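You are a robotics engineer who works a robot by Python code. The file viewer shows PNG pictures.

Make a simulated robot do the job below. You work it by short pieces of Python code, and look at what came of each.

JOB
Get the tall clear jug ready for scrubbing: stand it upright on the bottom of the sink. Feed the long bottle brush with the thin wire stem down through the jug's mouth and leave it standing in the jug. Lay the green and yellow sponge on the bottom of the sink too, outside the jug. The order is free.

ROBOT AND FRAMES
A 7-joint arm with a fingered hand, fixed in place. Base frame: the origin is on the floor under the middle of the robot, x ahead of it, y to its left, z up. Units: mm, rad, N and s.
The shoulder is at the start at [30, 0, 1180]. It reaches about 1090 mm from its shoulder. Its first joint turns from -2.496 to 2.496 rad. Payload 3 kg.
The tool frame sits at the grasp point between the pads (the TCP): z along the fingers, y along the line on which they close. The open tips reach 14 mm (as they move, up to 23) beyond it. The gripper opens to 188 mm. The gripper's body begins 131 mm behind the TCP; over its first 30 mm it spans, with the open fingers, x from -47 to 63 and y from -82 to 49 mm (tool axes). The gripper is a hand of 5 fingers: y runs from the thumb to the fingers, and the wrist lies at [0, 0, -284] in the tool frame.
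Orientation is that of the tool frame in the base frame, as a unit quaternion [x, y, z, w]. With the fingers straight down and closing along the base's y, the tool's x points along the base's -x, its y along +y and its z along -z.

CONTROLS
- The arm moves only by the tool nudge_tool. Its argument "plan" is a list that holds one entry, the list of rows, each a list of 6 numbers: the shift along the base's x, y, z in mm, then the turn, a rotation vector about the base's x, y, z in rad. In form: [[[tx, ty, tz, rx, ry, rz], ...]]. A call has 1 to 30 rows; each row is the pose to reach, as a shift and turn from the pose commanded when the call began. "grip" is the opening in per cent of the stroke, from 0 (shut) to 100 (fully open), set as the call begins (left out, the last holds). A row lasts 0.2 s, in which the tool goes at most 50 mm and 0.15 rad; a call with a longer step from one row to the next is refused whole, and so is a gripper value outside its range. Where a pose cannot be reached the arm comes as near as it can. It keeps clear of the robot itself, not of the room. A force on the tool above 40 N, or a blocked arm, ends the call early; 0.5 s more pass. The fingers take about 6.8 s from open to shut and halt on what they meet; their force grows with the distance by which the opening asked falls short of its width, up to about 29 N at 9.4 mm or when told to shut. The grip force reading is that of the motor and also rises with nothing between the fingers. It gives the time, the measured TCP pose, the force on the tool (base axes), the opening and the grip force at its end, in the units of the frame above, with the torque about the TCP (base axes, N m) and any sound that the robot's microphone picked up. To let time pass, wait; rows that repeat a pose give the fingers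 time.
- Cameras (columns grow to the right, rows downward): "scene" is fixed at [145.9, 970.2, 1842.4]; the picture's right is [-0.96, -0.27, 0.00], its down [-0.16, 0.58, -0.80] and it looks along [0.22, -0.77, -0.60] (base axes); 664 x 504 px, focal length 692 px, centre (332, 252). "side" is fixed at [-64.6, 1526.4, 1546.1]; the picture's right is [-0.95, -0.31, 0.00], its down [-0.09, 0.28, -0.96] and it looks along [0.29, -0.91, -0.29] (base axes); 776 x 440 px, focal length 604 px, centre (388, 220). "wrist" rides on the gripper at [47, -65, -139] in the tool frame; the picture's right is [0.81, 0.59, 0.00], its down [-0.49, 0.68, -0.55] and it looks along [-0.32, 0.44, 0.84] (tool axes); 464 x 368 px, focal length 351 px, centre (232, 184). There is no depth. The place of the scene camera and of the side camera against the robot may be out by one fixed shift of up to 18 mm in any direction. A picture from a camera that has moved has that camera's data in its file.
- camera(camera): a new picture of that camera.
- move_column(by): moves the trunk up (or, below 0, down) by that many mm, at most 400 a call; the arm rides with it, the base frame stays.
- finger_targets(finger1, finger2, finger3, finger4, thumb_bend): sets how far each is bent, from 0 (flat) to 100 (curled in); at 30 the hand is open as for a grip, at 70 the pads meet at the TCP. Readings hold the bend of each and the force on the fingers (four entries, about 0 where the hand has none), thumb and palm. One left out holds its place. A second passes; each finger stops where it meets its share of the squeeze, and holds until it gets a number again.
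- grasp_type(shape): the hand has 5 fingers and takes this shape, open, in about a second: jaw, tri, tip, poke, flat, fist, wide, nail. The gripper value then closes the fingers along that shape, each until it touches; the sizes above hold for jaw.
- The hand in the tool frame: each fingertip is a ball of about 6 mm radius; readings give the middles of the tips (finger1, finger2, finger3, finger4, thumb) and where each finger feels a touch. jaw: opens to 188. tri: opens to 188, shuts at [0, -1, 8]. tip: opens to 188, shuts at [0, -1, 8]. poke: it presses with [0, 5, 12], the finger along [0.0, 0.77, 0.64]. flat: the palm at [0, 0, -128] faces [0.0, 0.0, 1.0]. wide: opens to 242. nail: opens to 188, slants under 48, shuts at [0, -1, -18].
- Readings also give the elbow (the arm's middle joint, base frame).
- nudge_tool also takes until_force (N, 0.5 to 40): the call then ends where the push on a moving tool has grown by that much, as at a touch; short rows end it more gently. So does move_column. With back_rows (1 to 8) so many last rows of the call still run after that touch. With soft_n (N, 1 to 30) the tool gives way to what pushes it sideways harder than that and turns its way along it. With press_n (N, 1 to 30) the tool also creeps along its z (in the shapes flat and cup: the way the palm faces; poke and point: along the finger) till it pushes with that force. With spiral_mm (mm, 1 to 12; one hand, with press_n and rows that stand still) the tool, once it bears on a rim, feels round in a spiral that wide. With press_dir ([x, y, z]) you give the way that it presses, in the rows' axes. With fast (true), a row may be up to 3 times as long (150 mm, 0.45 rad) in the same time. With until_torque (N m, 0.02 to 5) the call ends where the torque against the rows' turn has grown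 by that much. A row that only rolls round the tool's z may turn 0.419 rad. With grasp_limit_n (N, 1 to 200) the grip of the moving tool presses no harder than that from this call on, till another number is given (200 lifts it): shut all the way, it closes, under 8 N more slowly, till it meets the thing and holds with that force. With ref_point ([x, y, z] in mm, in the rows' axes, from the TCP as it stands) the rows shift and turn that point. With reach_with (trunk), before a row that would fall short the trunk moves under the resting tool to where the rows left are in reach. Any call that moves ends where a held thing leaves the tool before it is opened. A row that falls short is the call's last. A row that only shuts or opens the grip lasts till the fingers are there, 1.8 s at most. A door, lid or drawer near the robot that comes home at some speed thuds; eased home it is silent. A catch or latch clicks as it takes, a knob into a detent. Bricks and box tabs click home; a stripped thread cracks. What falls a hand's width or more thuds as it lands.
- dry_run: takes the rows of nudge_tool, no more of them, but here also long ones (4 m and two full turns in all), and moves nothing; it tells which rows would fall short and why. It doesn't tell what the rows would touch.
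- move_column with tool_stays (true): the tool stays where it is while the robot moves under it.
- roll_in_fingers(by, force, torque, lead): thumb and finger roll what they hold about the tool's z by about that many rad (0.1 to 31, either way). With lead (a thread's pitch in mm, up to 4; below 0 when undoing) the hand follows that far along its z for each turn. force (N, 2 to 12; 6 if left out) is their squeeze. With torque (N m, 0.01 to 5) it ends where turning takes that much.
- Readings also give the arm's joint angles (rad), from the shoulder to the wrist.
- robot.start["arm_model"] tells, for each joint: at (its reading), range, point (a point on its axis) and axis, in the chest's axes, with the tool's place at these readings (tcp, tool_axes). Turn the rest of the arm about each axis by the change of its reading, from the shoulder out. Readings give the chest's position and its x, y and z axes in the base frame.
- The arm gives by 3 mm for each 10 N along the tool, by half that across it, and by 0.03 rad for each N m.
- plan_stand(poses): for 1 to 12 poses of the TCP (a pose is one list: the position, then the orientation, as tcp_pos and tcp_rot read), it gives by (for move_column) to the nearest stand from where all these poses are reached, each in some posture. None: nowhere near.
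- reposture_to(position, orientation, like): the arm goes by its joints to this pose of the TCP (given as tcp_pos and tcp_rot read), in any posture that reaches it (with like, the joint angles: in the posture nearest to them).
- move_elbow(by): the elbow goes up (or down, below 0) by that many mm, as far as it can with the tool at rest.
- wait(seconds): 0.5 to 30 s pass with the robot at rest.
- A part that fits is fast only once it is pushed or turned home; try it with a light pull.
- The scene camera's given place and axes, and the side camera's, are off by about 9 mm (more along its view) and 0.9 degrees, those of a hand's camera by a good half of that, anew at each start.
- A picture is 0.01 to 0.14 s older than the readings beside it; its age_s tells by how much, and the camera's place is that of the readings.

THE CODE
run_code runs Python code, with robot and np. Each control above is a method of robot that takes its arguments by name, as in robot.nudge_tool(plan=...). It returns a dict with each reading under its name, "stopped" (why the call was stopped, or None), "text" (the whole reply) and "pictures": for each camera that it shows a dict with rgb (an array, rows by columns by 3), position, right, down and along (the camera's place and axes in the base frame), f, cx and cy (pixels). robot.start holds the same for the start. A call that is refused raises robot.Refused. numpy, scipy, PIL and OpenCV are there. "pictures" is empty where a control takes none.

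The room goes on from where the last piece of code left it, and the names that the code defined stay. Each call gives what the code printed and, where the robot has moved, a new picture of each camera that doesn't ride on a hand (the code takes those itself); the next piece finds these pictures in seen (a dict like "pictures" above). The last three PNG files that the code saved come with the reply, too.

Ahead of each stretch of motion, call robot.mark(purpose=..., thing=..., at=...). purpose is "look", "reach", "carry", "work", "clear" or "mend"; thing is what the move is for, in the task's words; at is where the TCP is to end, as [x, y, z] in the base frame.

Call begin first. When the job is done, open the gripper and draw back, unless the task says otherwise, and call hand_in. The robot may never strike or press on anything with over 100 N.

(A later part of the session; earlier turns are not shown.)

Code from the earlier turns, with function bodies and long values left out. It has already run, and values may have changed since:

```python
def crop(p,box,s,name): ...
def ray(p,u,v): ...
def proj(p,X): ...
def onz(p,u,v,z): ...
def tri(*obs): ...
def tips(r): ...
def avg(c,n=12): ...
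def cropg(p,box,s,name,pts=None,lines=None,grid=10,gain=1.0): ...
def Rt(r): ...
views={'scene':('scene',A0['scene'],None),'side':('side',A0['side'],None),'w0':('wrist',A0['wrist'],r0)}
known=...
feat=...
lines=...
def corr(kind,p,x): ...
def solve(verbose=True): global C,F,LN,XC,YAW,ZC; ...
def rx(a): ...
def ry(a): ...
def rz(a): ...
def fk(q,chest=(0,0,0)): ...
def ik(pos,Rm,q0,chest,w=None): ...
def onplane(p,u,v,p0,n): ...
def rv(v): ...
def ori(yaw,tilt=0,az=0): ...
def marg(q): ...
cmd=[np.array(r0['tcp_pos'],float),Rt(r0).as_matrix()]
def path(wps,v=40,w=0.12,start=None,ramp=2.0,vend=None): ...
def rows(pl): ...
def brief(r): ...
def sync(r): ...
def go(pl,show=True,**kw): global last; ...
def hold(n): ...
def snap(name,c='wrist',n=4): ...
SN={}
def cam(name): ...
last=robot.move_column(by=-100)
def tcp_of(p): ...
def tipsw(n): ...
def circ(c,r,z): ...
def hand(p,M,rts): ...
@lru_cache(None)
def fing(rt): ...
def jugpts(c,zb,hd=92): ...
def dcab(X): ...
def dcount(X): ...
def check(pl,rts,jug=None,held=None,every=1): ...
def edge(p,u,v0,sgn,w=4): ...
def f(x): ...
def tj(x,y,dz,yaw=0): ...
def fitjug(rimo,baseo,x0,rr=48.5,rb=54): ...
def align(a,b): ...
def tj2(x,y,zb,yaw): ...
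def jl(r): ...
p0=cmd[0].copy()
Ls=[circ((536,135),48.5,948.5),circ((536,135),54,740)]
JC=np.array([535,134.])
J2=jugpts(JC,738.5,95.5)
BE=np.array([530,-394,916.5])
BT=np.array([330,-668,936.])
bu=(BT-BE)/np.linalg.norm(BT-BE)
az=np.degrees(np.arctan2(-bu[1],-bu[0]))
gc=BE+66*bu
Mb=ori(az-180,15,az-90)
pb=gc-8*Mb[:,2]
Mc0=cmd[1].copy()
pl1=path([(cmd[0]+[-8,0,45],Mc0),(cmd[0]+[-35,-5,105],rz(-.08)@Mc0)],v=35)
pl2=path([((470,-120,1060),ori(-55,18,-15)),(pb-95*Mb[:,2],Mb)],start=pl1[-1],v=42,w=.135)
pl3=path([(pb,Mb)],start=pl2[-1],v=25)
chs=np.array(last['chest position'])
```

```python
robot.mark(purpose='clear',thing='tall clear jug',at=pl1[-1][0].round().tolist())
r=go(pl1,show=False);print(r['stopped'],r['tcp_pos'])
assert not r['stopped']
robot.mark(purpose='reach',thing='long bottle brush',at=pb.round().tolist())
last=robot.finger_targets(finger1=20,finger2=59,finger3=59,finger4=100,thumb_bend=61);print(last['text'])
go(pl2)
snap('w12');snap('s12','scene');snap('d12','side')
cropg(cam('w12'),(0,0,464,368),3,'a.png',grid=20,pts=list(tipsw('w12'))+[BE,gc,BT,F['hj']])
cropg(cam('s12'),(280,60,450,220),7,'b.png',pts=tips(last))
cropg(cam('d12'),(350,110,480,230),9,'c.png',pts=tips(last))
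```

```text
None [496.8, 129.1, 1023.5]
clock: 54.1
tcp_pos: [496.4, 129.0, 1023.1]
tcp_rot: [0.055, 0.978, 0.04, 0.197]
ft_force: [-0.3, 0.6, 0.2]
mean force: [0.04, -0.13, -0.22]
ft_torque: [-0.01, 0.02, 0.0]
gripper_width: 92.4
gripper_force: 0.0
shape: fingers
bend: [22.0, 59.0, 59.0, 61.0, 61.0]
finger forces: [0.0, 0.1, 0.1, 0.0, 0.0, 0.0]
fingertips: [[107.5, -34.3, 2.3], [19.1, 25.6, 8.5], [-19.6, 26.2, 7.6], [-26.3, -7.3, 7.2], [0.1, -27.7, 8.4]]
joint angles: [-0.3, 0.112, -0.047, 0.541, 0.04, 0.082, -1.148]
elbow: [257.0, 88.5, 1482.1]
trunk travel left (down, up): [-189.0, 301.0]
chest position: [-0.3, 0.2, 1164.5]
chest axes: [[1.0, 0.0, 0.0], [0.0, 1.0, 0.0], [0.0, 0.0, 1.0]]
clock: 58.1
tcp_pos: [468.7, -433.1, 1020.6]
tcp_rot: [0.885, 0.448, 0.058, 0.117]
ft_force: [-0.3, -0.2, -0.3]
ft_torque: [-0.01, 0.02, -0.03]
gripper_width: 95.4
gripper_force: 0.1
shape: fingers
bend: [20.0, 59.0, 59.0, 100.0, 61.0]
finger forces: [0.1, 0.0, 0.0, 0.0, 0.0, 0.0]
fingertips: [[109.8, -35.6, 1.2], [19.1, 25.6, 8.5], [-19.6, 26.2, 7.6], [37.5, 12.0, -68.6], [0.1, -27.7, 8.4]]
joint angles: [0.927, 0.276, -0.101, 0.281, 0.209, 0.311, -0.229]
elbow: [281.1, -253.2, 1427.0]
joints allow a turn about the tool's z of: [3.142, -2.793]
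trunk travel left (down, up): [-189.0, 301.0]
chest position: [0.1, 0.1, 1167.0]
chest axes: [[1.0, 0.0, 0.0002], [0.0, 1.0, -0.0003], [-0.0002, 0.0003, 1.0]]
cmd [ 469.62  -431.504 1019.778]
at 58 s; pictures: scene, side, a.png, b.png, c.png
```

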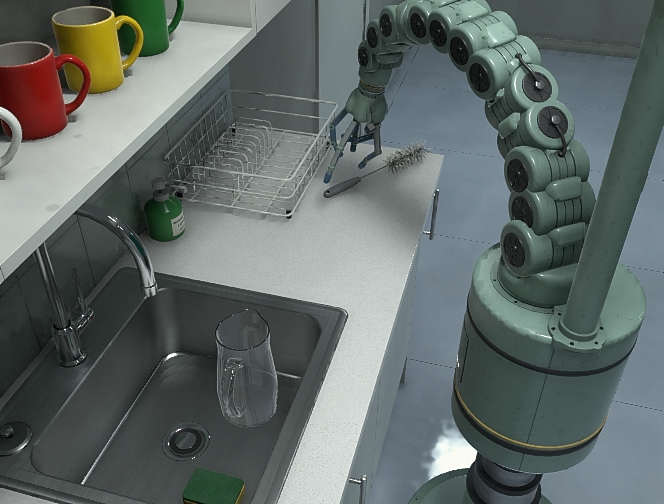

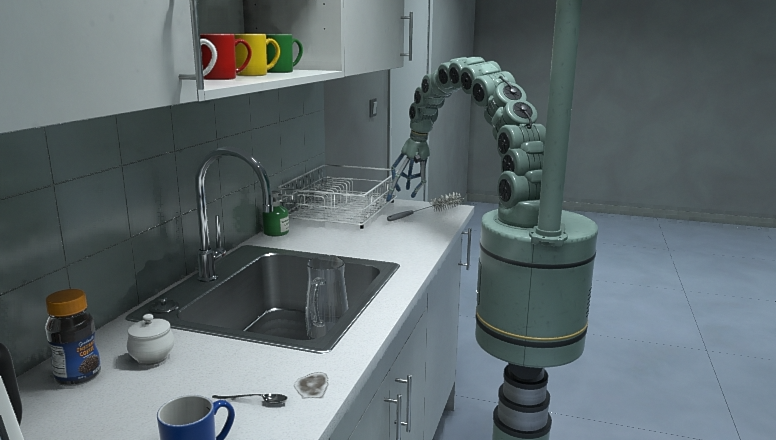

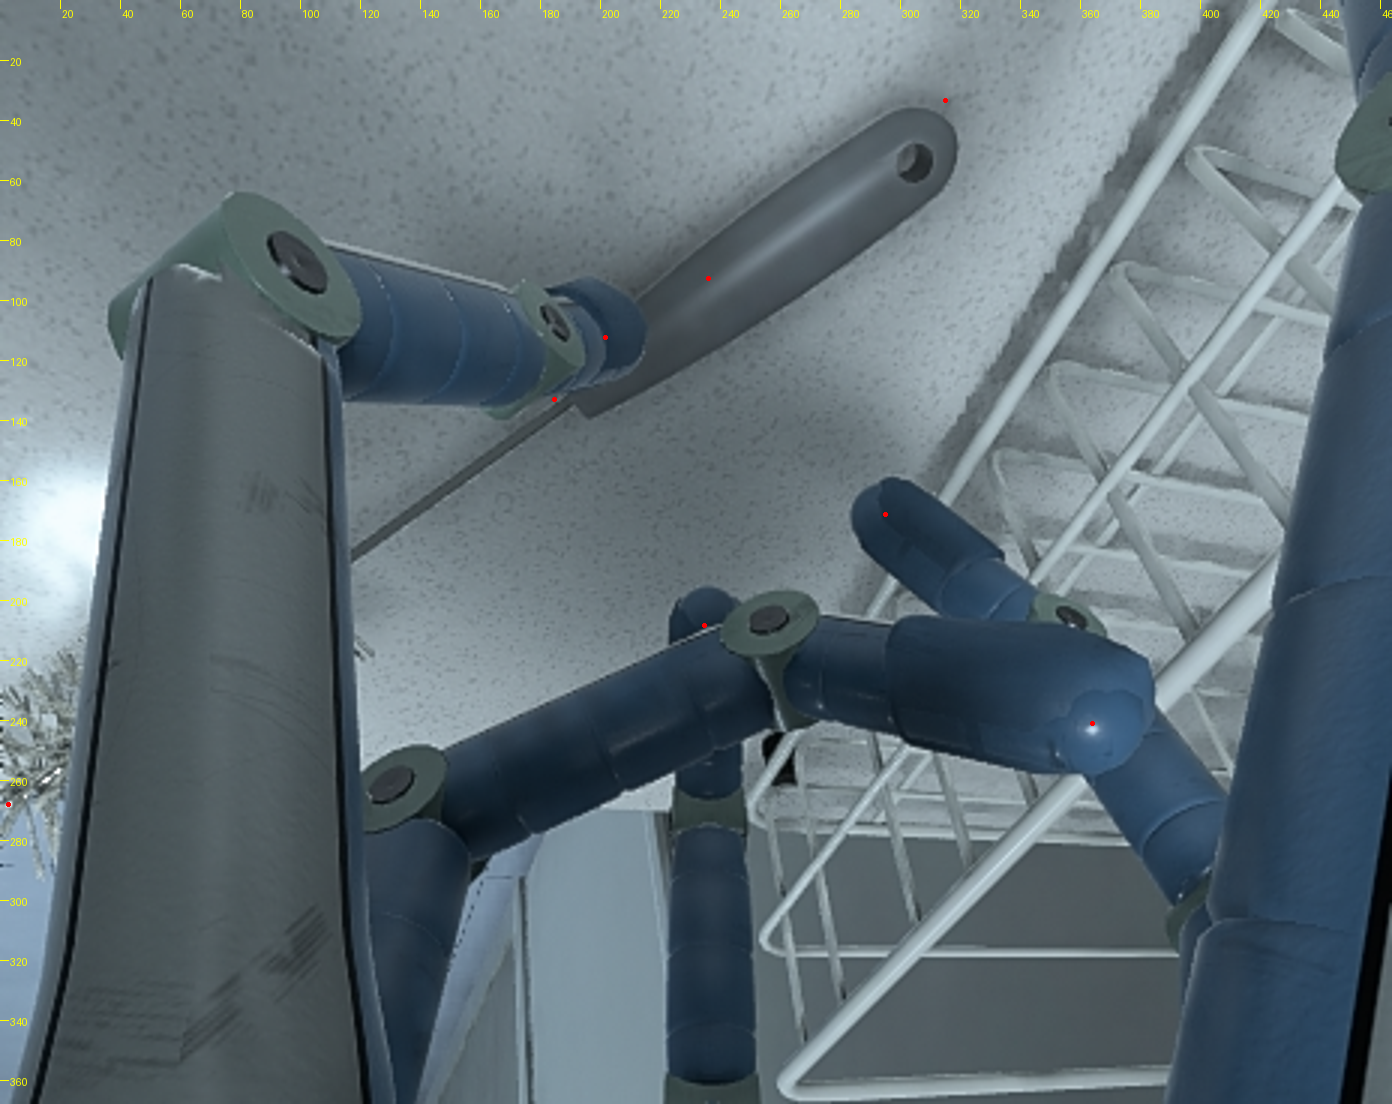

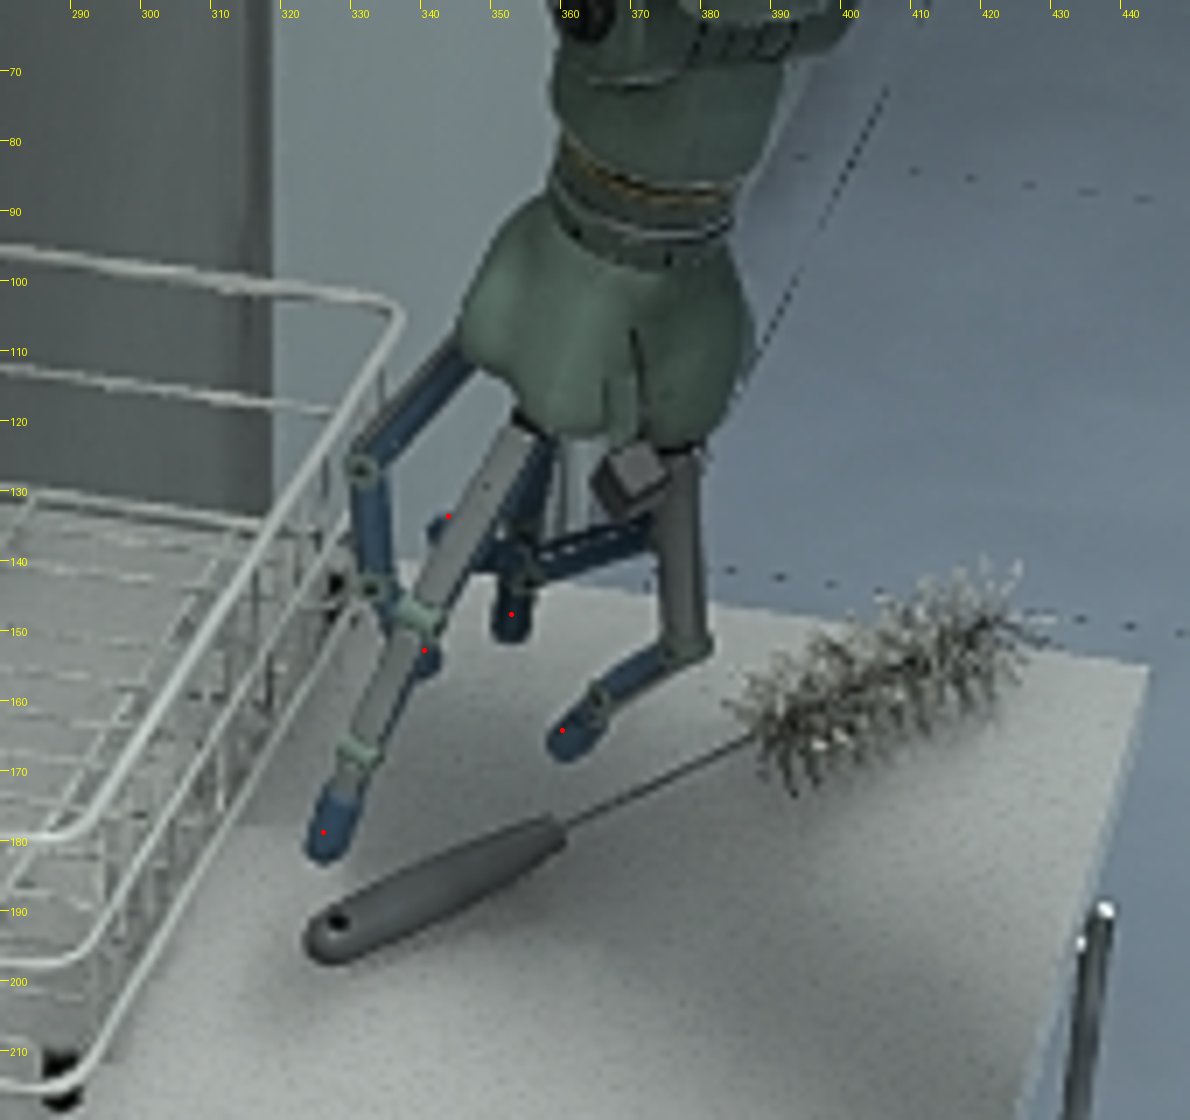

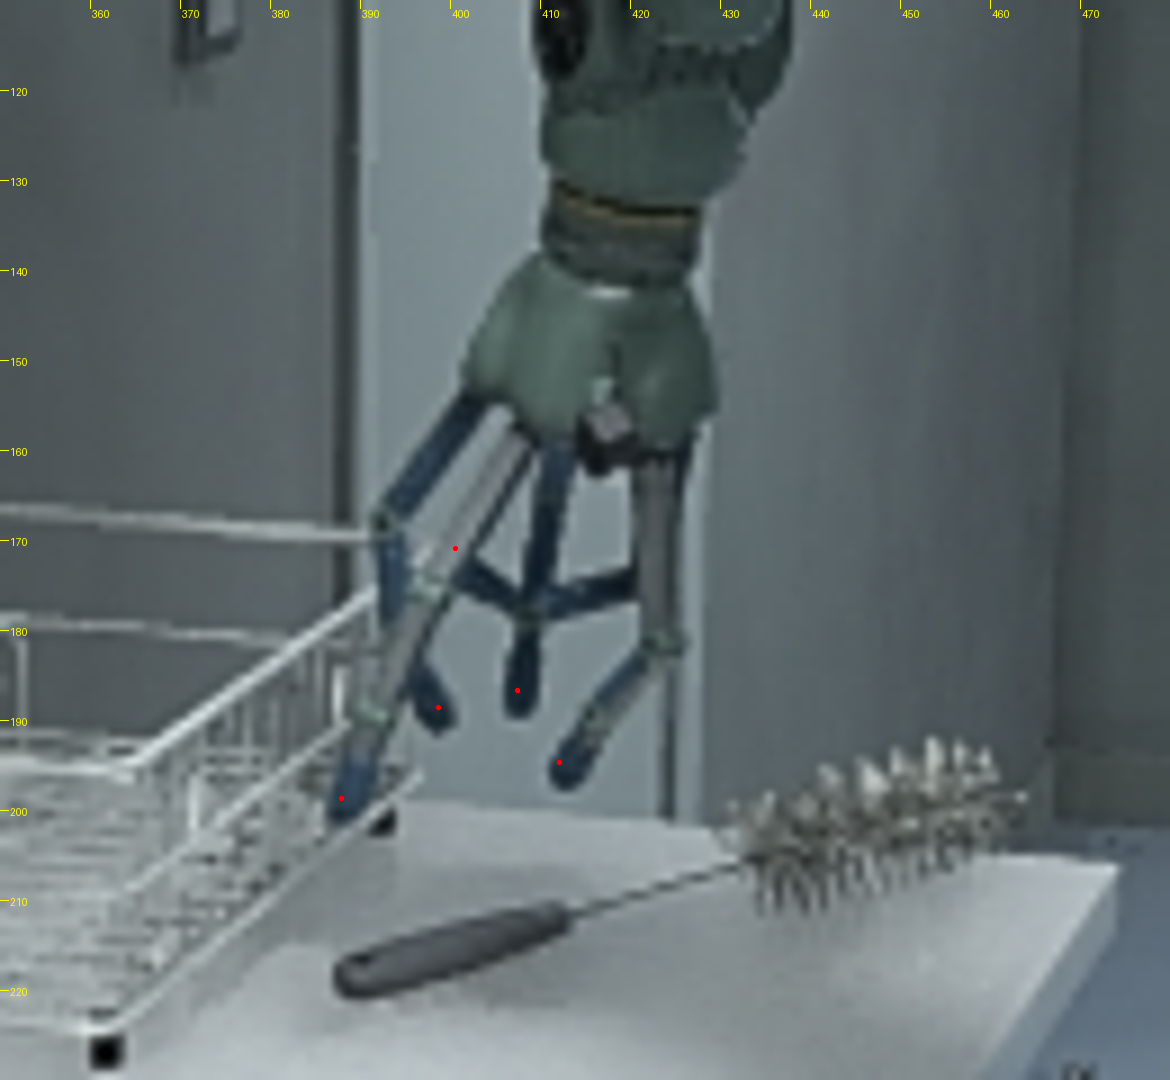

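```python
T12=tips(last);Tw=tipsw('w12');print(tcp_of(SN['w12'][1])[0],last['tcp_pos'])
for i,uv in [(0,(326.4,180)),(1,(340.3,154)),(2,(353,149)),(4,(360.7,166))]: known.append(('scene',(T12[i]+Tw[i])/2,*uv))
for i,uv in [(0,(388,199.5)),(1,(398.7,189.5)),(2,(407.8,187.7)),(4,(412.8,195.7))]: known.append(('side',(T12[i]+Tw[i])/2,*uv))
T11=(tips(SN['w11'][2])+tipsw('w11'))/2
for i,uv in [(2,(204.7,356.3)),(1,(254,383.3)),(0,(287.8,358.3))]: known.append(('scene',T11[i],*uv))
for i,uv in [(1,(294,170)),(2,(235,206))]: known.append(('w12',Tw[i],*uv))
feat['hole']={'scene':(328.2,191.6),'w12':(305,54),'side':(389.8,216.5)}
feat['hj']['w12']=(191,134)
feat['rackf']={'w12':(261,363),'scene':(337,104),'side':(398.5,170.5)}
feat['foot']['scene']=(288.5,214);feat['foot']['side']=(361.7,226.5)
lines['ce'][2].append(('w12',215,269.5))
solve()
W12=cam('w12');S=C['scene']
for z in (914,917,920): print(z,onz(W12,315.5,40.5,z),onz(W12,191,134,z+6),onz(W12,240,78.5,z+3),onz(W12,256,104.5,z+3))
print([onz(W12,*uv,F['rackf'][2]).round(0) for uv in [(420,195),(355,264),(300,318)]])
```

```text
[ 469.54  -432.719 1019.05 ] [468.7, -433.1, 1020.6]
scene [-0.5  0.2];scene [-0.2 -0.6];scene [ 0.9 -0.4];scene [-0.1  0.8];side [-0.1  0.1];side [-0.1 -0. ];side [0.5 0.2];w0 [-0.2 -0. ];w2 [-1.7  0. ];w2 [-0.7 -1.2];w2 [-0.2 -1.8];w2 [ 0.6 -1.6];w2 [1.6 0.6];scene [-0.3 -0.2];scene [ 0.3 -0.1];scene [0.  0.6];scene [-0.3  0. ];scene [-0.  -0.3];scene [ 0.5 -0.1];scene [ 0.2 -0.3];scene [-0.2 -0.9];side [ 0.1 -0.2];side [ 0.2 -0.3];side [-0.2 -0.3];side [-0.5 -0.4];scene [ 0.2 -0.3];scene [-0.4 -0.1];scene [-1.4  0.3];w12 [0.9 0.8];w12 [-0.2  1.6];sr scene 0.1;sr scene 0.1;sr side 0.5;sr side -0.0;sr w0 -2.2;sr w0 -0.6;sr w2 0.0;sr w2 0.9;sr w1 0.2;sr w1 0.8;sf scene -0.1;sf scene -0.1;sf side 0.8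;sf side -0.1;sf w0 -0.6;sf w0 0.7;sl scene -0.6;sl scene 1.2;sl side -0.4;sl side 0.2;sl w0 0.0;sl w0 -0.6;cf scene 0.1;cf scene 0.4;cf scene -0.1;cf side -0.2;cf side -0.0;cf side -0.2;ce scene -0.0;ce scene 0.2;ce side -0.2;ce side 0.3;ce w12 -0.1;hj w12 [-1.2 -0.1];sp3 w1 [1.5 0.1];sp4 scene [ 1.1 -0. ];plug w0 [-1.1  0.5];foot w2 [-0.9  2.4];foot scene [0.6 1.5];
cost 42.86120913043719 cams [[-1.338  0.358 -9.839]
 [-0.006  0.007 -0.007]
 [ 4.261  4.252  3.785]
 [-0.004  0.007 -0.006]
 [-1.495  0.972 -8.867]
 [ 0.004 -0.001 -0.005]
 [-9.322  4.366 -6.894]] zc 907.21268255487 0.924620524583986 yaw 0.002894048402734205 0.0017427441238265808 {'sr': np.float64(-22.749842186943585), 'sf': np.float64(368.19039659328945), 'sl': np.float64(514.7472839423617), 'cf': np.float64(277.4240274227927), 'ce': np.float64(-700.5436814280615)}
ccorner [ 279.4 -699.5  907.2] [1.8 4.5 1.2]
hj [ 466.  -487.1  925.6] [1.2 2.5 2.8]
cht [ 279.6 -632.3  836.6] [ 2.2 11.8  6.2]
chb [ 281.8 -629.2  672.4] [ 2.3 11.6  7.1]
sp1 [ 457.1 -173.5  939.6] [1.  1.  1.7]
sp2 [ 396.8 -198.5  939.1] [0.8 1.2 2. ]
sp3 [ 360.2 -113.8  939.6] [0.6 0.8 1.6]
sp4 [419.2 -88.2 938.7] [0.8 0.7 1.5]
drain [622.2 248.3 735.7] [1.8 1.8 2.9]
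ftip [ 634.1  251.5 1113.7] [2.6 3.8 3. ]
lever [ 827.3  183.  1065. ] [3.8 4.5 3.5]
plug [820.5 439.2 930.5] [2.  1.7 1.8]
d1 [ 450.4  130.3 1425.6] [2.3 5.3 2.3]
d2 [ 429.4  129.3 1483.7] [2.3 5.5 2.1]
d3 [ 391.7  119.4 1529.9] [2.2 5.8 2. ]
d4 [ 132.8   70.8 1545.2] [1.5 6.3 2. ]
d5 [  44.8   60.6 1380.7] [1.4 5.6 2.5]
d6 [  25.6   50.6 1321.4] [1.4 5.4 2.6]
d7 [  13.2   70.3 1264.6] [1.4 5.1 2.8]
floorc [  888.4 -4044.8    -0.1] [ 7.3 24.6  5. ]
foot [ 589.5 -294.9  913.3] [1.9 2.1 2.4]
rackc [ 567.8 -257.1 1043.1] [2.1 2.1 2.3]
hole [ 525.9 -406.6  924.1] [1.2 1.2 2. ]
rackf [ 575.5 -667.2 1031.2] [3.4 8.  3. ]
914 [ 533.993 -399.336  914.   ] [ 468.294 -490.925  920.   ] [ 491.187 -437.981  917.   ] [ 510.593 -455.335  917.   ]
917 [ 532.423 -398.464  917.   ] [ 467.561 -488.804  923.   ] [ 490.162 -436.587  920.   ] [ 509.312 -453.711  920.   ]
920 [ 530.853 -397.591  920.   ] [ 466.828 -486.682  926.   ] [ 489.136 -435.192  923.   ] [ 508.03  -452.088  923.   ]
[array([ 571., -425., 1031.]), array([ 573., -492., 1031.]), array([ 571., -570., 1031.])]
at 58 s; pictures: none, as the robot has not moved
```

```python
views.pop('x',0)
BE=np.array([532.7,-399,916.]);HJ=np.array([467,-487.5,925]);bu=(HJ-BE)/np.linalg.norm(HJ-BE);BT=BE+338*bu
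az=np.degrees(np.arctan2(-bu[1],-bu[0]))
gc=BE+63*bu;Mb=ori(az-180,14,az-90);pb=gc-8*Mb[:,2];print(gc,pb,az)
robot.mark(purpose='reach',thing='long bottle brush',at=pb.round().tolist())
r=go(path([(pb-16*Mb[:,2],Mb)],v=30),show=False);print(r['tcp_pos'],cmd[0],r['stopped'],r['finger forces'],r['ft_force'])
snap('w13');views.pop('w13')
cropg(cam('w13'),(0,0,464,368),2,'a.png',grid=20,pts=list(tipsw('w13'))+[BE,gc,HJ,F['hole']])
snap('s13','scene');snap('d13','side')
cropg(cam('s13'),(280,90,450,230),7,'b.png',pts=tips(last))
cropg(cam('d13'),(350,130,480,240),9,'c.png',pts=tips(last))
```

```text
[ 495.272 -449.417  921.127] [ 493.718 -448.263  928.889] 53.410808881022675
[489.3, -448.3, 943.7] [ 490.61  -445.956  944.414] None [0.1, 0.1, 0.0, 0.1, 0.0, 0.1] [0.5, -0.2, 0.0]
at 60 s; pictures: scene, side, a.png, b.png, c.png
```

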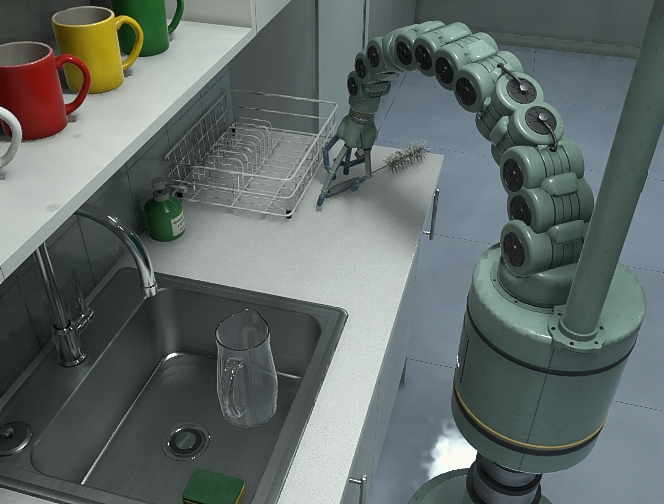

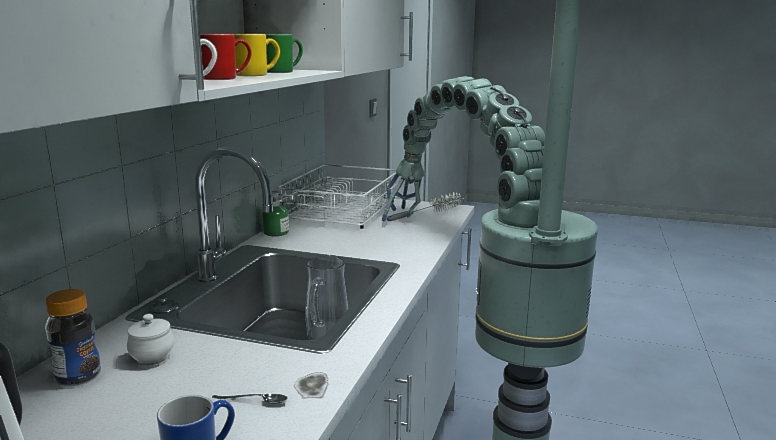

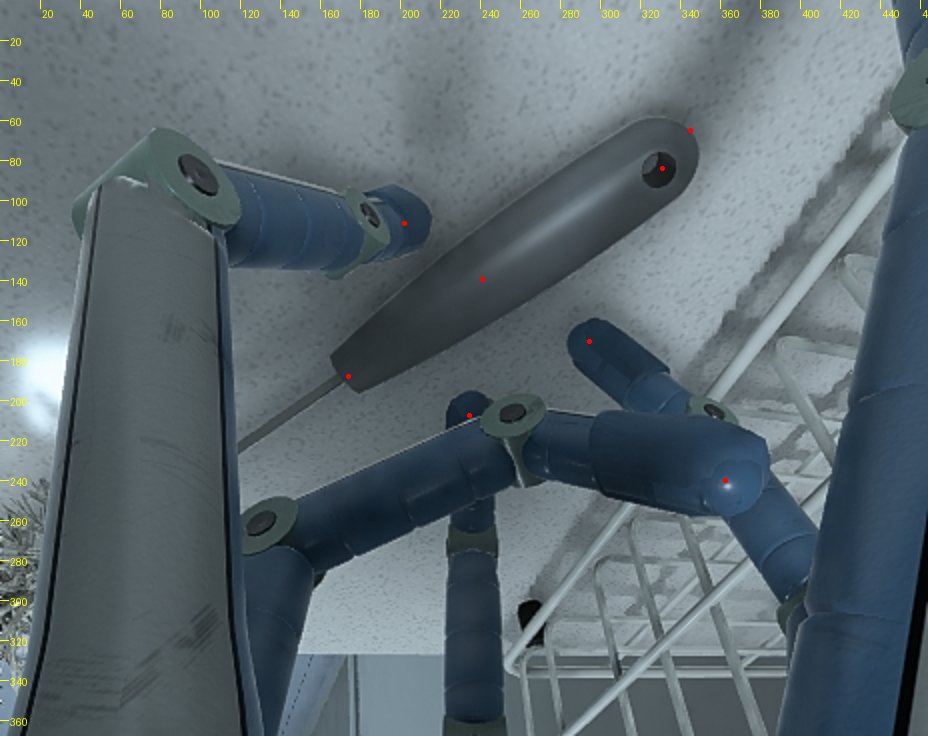

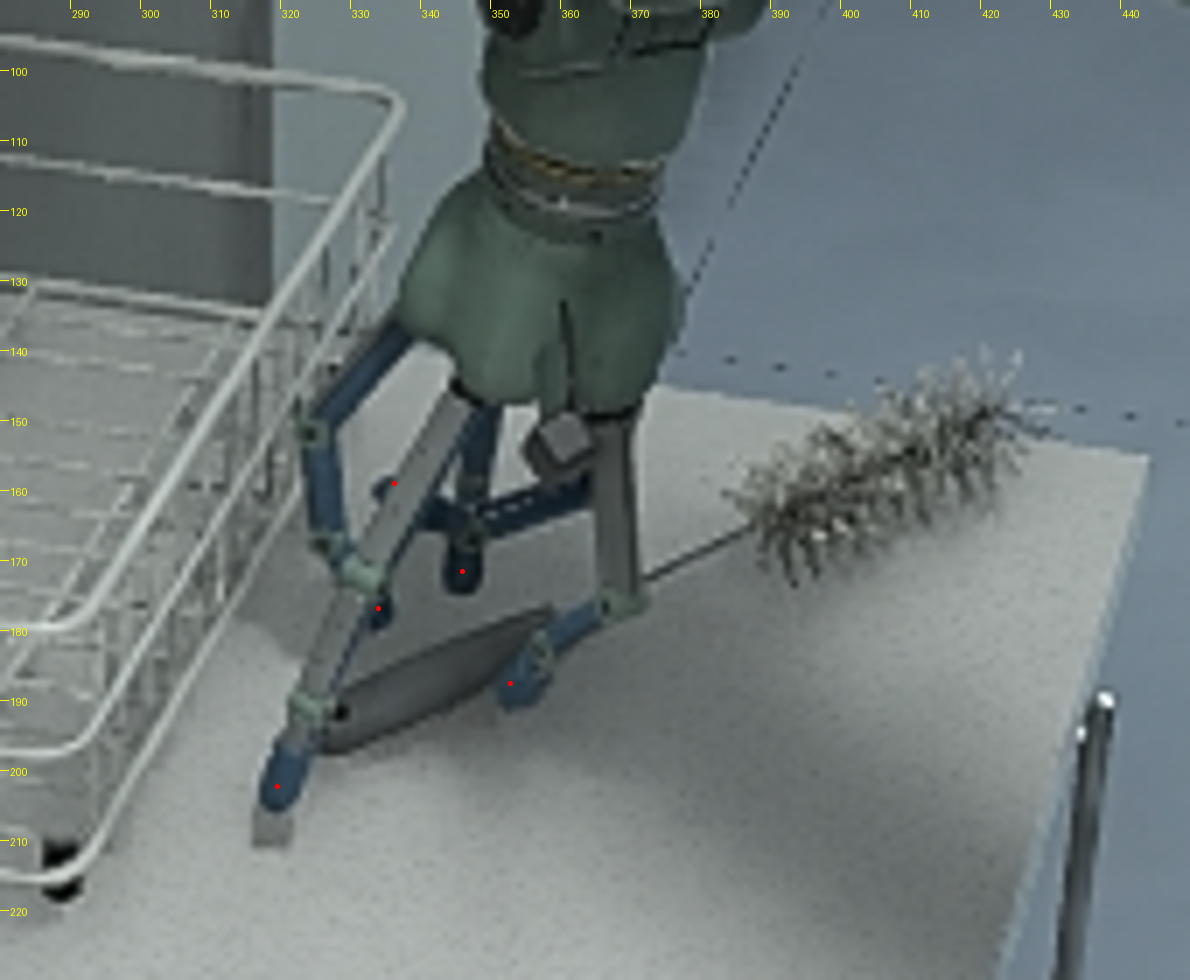

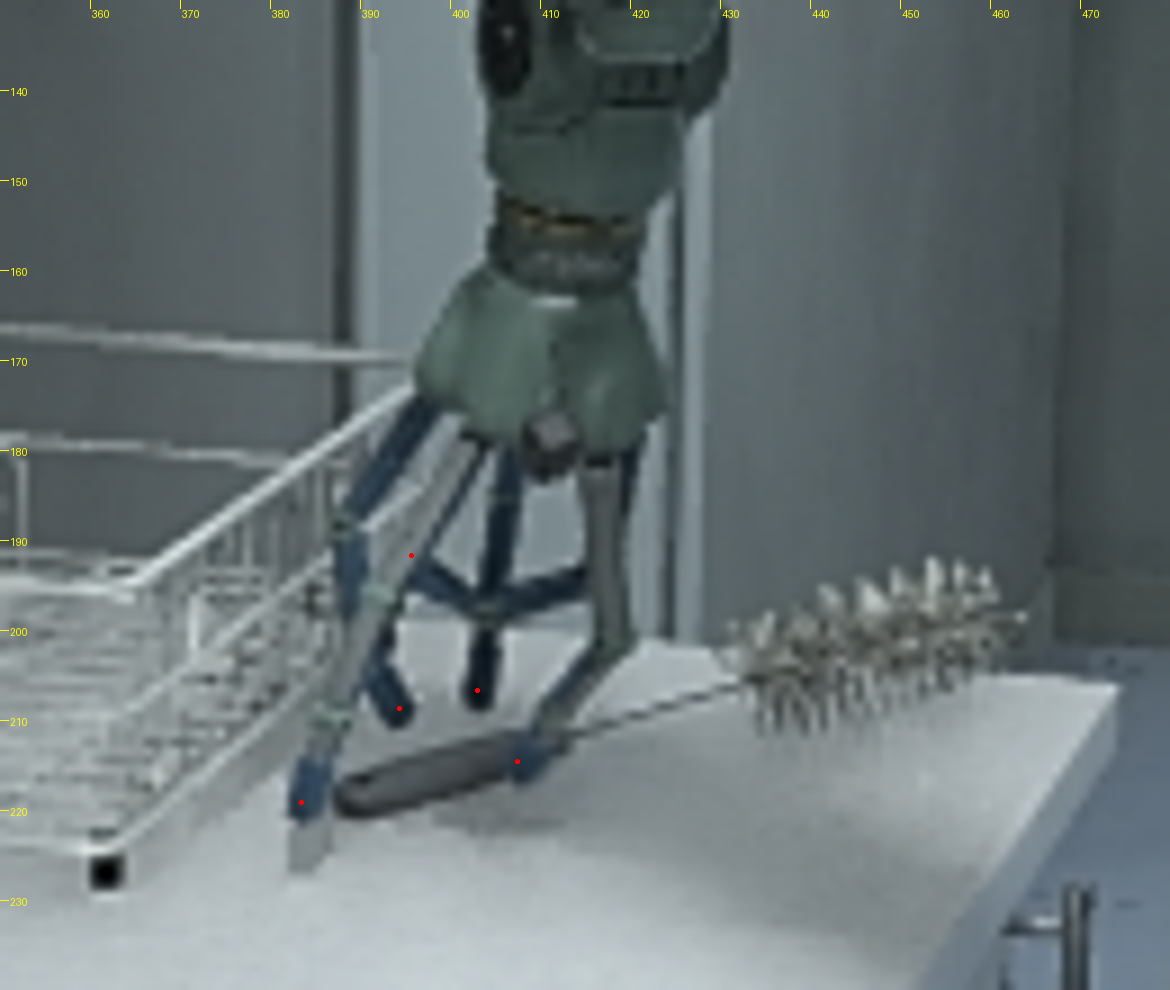

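```python
r=go([(pb-d*Mb[:,2]+[0.5,1,0],Mb) for d in (11,7,4,2,0.5)],until_force=2.5,grasp_limit_n=16)
assert r['tcp_pos'][2]<933
last=robot.finger_targets(finger2=72,finger3=72,thumb_bend=72);print(last['text'])
snap('w14');views.pop('w14')
cropg(cam('w14'),(0,0,464,368),2,'a.png',grid=20,pts=list(tipsw('w14'))+[BE,gc,HJ,F['hole']])
snap('s14','scene');snap('d14','side')
cropg(cam('s14'),(280,90,450,230),7,'b.png',pts=tips(last))
cropg(cam('d14'),(350,130,480,240),9,'c.png',pts=tips(last))
```

```text
clock: 61.1
tcp_pos: [492.9, -448.1, 930.2]
tcp_rot: [0.888, 0.445, 0.052, 0.108]
ft_force: [-0.3, 0.7, 0.6]
ft_torque: [0.01, 0.0, -0.01]
gripper_width: 95.4
gripper_force: 0.4
shape: fingers
bend: [20.0, 59.0, 59.0, 100.0, 61.0]
finger forces: [0.1, 0.0, 0.0, 0.0, 1.0, 0.1]
fingertips: [[109.8, -35.6, 1.2], [19.1, 25.6, 8.5], [-19.6, 26.2, 7.6], [37.5, 12.0, -68.6], [0.2, -26.0, 7.2]]
touch: [-, -, -, -, [0.8, -30.1, 14.5]]
joint angles: [0.934, 0.36, -0.117, 0.239, 0.162, 0.286, -0.164]
elbow: [309.8, -282.8, 1354.4]
joints allow a turn about the tool's z of: [3.142, -3.142]
trunk travel left (down, up): [-189.0, 301.0]
chest position: [0.2, -0.1, 1167.1]
chest axes: [[1.0, 0.0, 0.0001], [0.0, 1.0, -0.0001], [-0.0001, 0.0001, 1.0]]
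cmd [ 494.121 -447.191  929.375]
clock: 62.5
tcp_pos: [491.8, -449.0, 930.4]
tcp_rot: [0.887, 0.445, 0.053, 0.109]
ft_force: [0.9, 0.3, -0.3]
mean force: [0.02, 0.25, 0.35]
ft_torque: [0.04, 0.06, 0.0]
gripper_width: 97.1
gripper_force: 8.2
shape: fingers
bend: [20.0, 64.0, 65.0, 100.0, 68.0]
finger forces: [0.0, 4.2, 4.1, 0.0, 8.3, 0.0]
fingertips: [[109.8, -35.6, 1.2], [12.1, 15.2, 7.9], [-10.7, 14.4, 8.7], [37.5, 12.0, -68.6], [0.5, -14.8, 9.4]]
touch: [-, [12.4, 12.2, 8.8], [-10.7, 11.5, 8.8], -, [0.3, -11.8, 8.8]]
joint angles: [0.934, 0.36, -0.117, 0.239, 0.162, 0.286, -0.166]
elbow: [309.8, -282.8, 1354.4]
trunk travel left (down, up): [-189.0, 301.0]
chest position: [0.3, -0.2, 1167.0]
chest axes: [[1.0, 0.0, 0.0], [0.0, 1.0, 0.0], [0.0, 0.0, 1.0]]
at 62 s; pictures: scene, side, a.png, b.png, c.png
```

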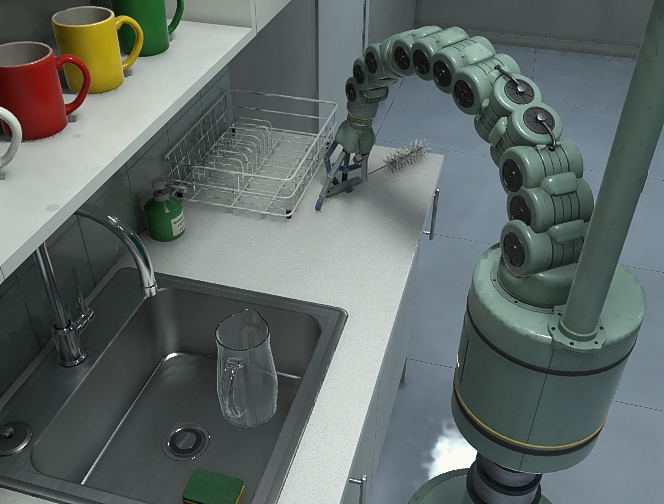

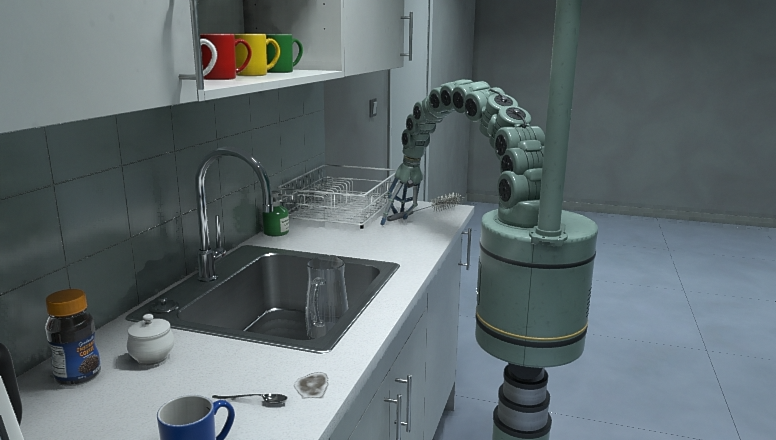

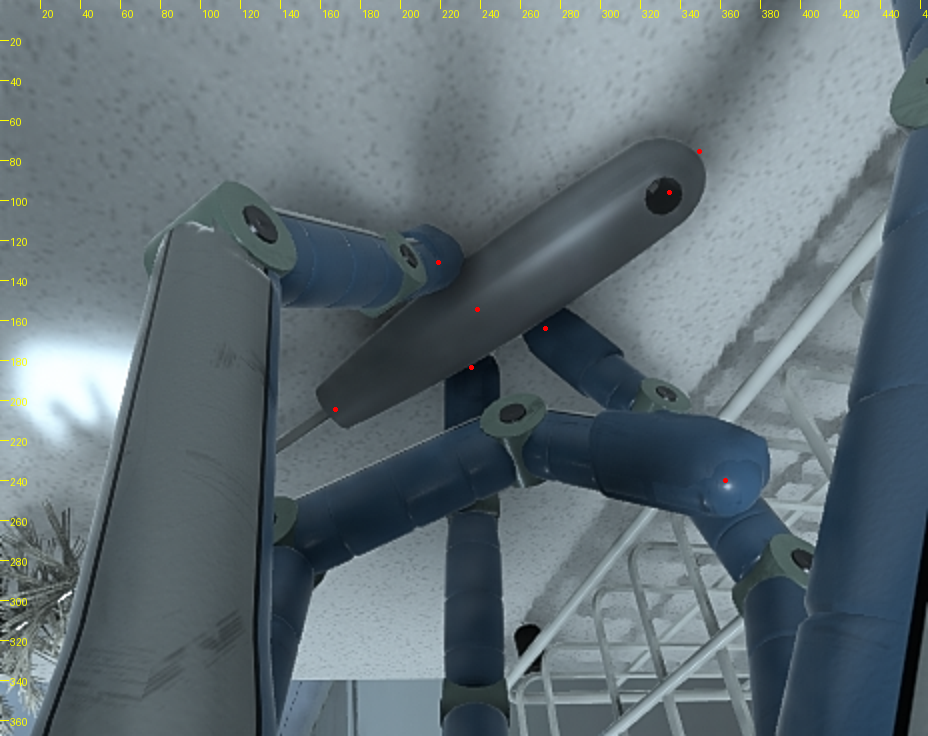

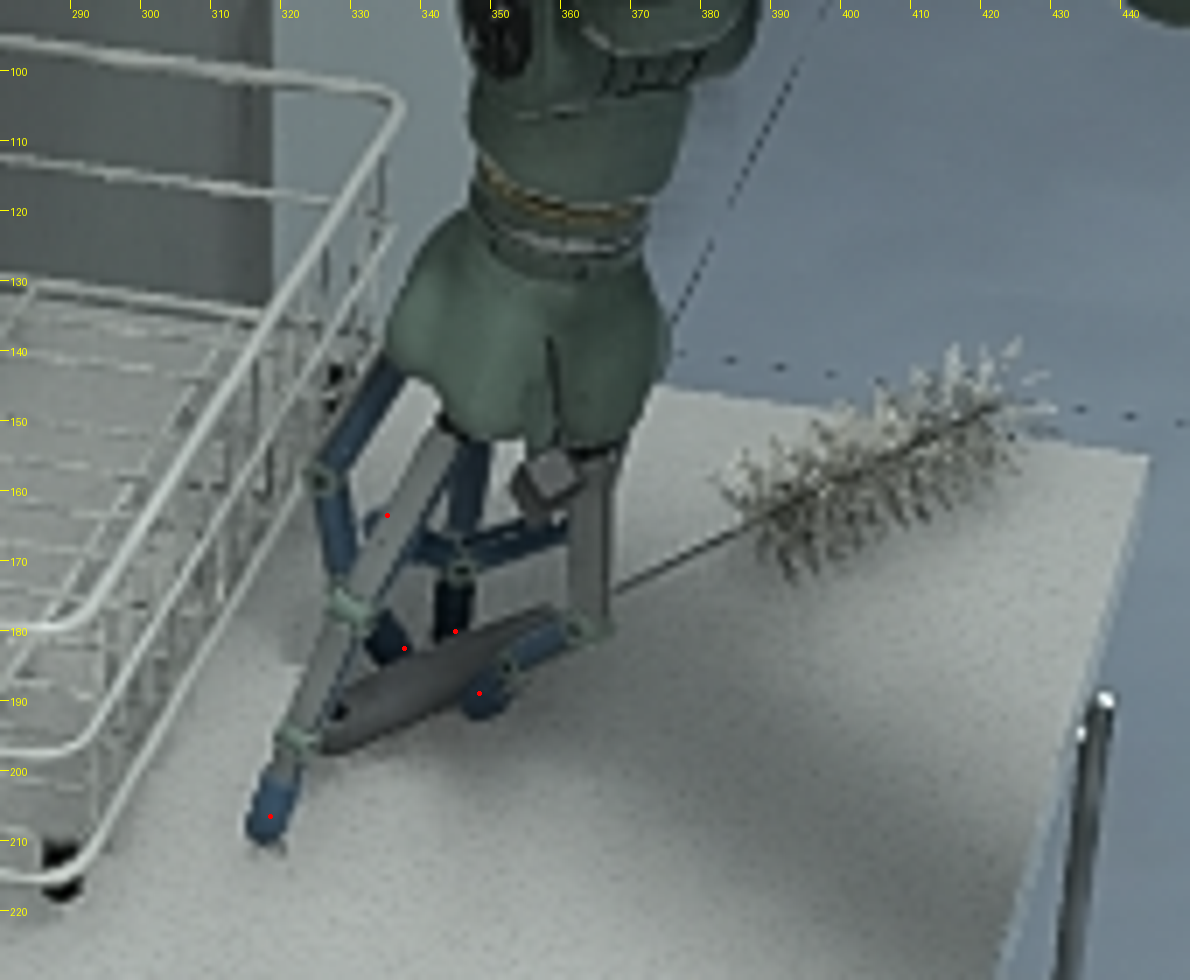

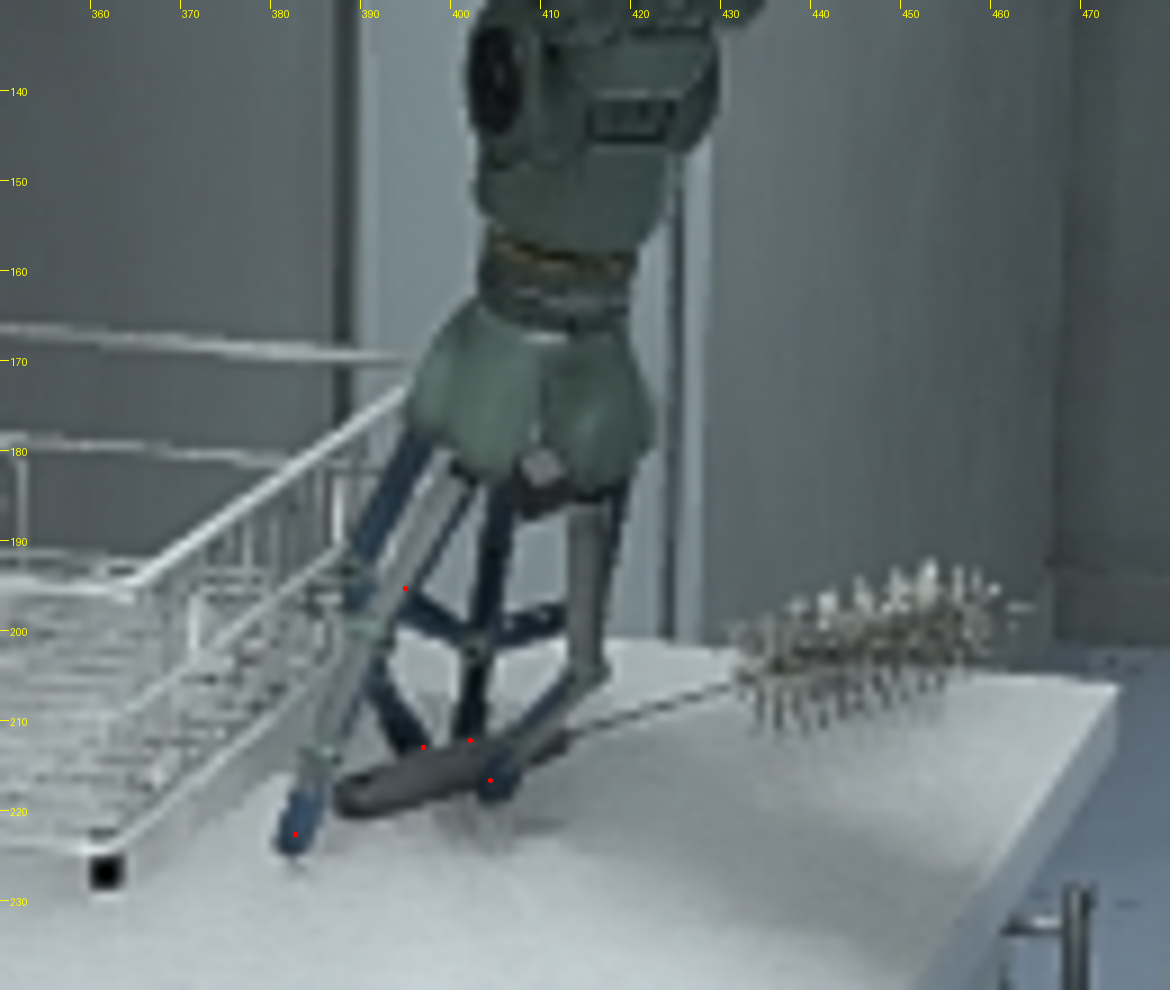

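```python
robot.mark(purpose='carry',thing='long bottle brush',at=[535,134,1255])
pl=path([(cmd[0]+[-18,14,70],Mb)],v=22,ramp=3)
r=go(pl,grasp_limit_n=29)
snap('w15');views.pop('w15')
snap('s15','scene');snap('d15','side')
def bl(r,tip=(-275,0,-9)):
    p=np.array(r['tcp_pos']);M=Rt(r).as_matrix();return [p+M@np.array([0,0,8.]),p+M@np.array(tip)]
cropg(cam('w15'),(0,0,464,368),2,'a.png',grid=20,pts=list(tipsw('w15')))
cropg(cam('s15'),(280,70,460,220),7,'b.png',pts=bl(last))
cropg(cam('d15'),(350,120,490,240),9,'c.png',pts=bl(last))
```

```text
clock: 64.1
tcp_pos: [476.9, -435.1, 1003.1]
tcp_rot: [0.887, 0.446, 0.054, 0.109]
ft_force: [0.6, 0.1, -0.9]
ft_torque: [0.04, 0.01, 0.02]
gripper_width: 97.0
gripper_force: 8.0
shape: fingers
bend: [20.0, 64.0, 65.0, 100.0, 68.0]
finger forces: [0.0, 5.0, 3.4, 0.0, 8.7, 0.0]
fingertips: [[109.8, -35.6, 1.2], [10.2, 16.6, 9.0], [-10.7, 14.4, 8.7], [37.5, 12.0, -68.6], [0.5, -14.8, 9.4]]
touch: [-, [11.8, 11.5, 9.1], [-9.9, 9.5, 9.4], -, [0.5, -11.5, 8.4]]
joint angles: [0.911, 0.298, -0.096, 0.264, 0.176, 0.314, -0.19]
elbow: [294.6, -261.3, 1409.1]
joints allow a turn about the tool's z of: [3.142, -2.793]
trunk travel left (down, up): [-189.0, 301.0]
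chest position: [0.3, -0.1, 1167.0]
chest axes: [[1.0, 0.0, 0.0], [0.0, 1.0, -0.0001], [0.0, 0.0001, 1.0]]
cmd [ 476.121 -433.191  999.375]
at 64 s; pictures: scene, side, a.png, b.png, c.png
```

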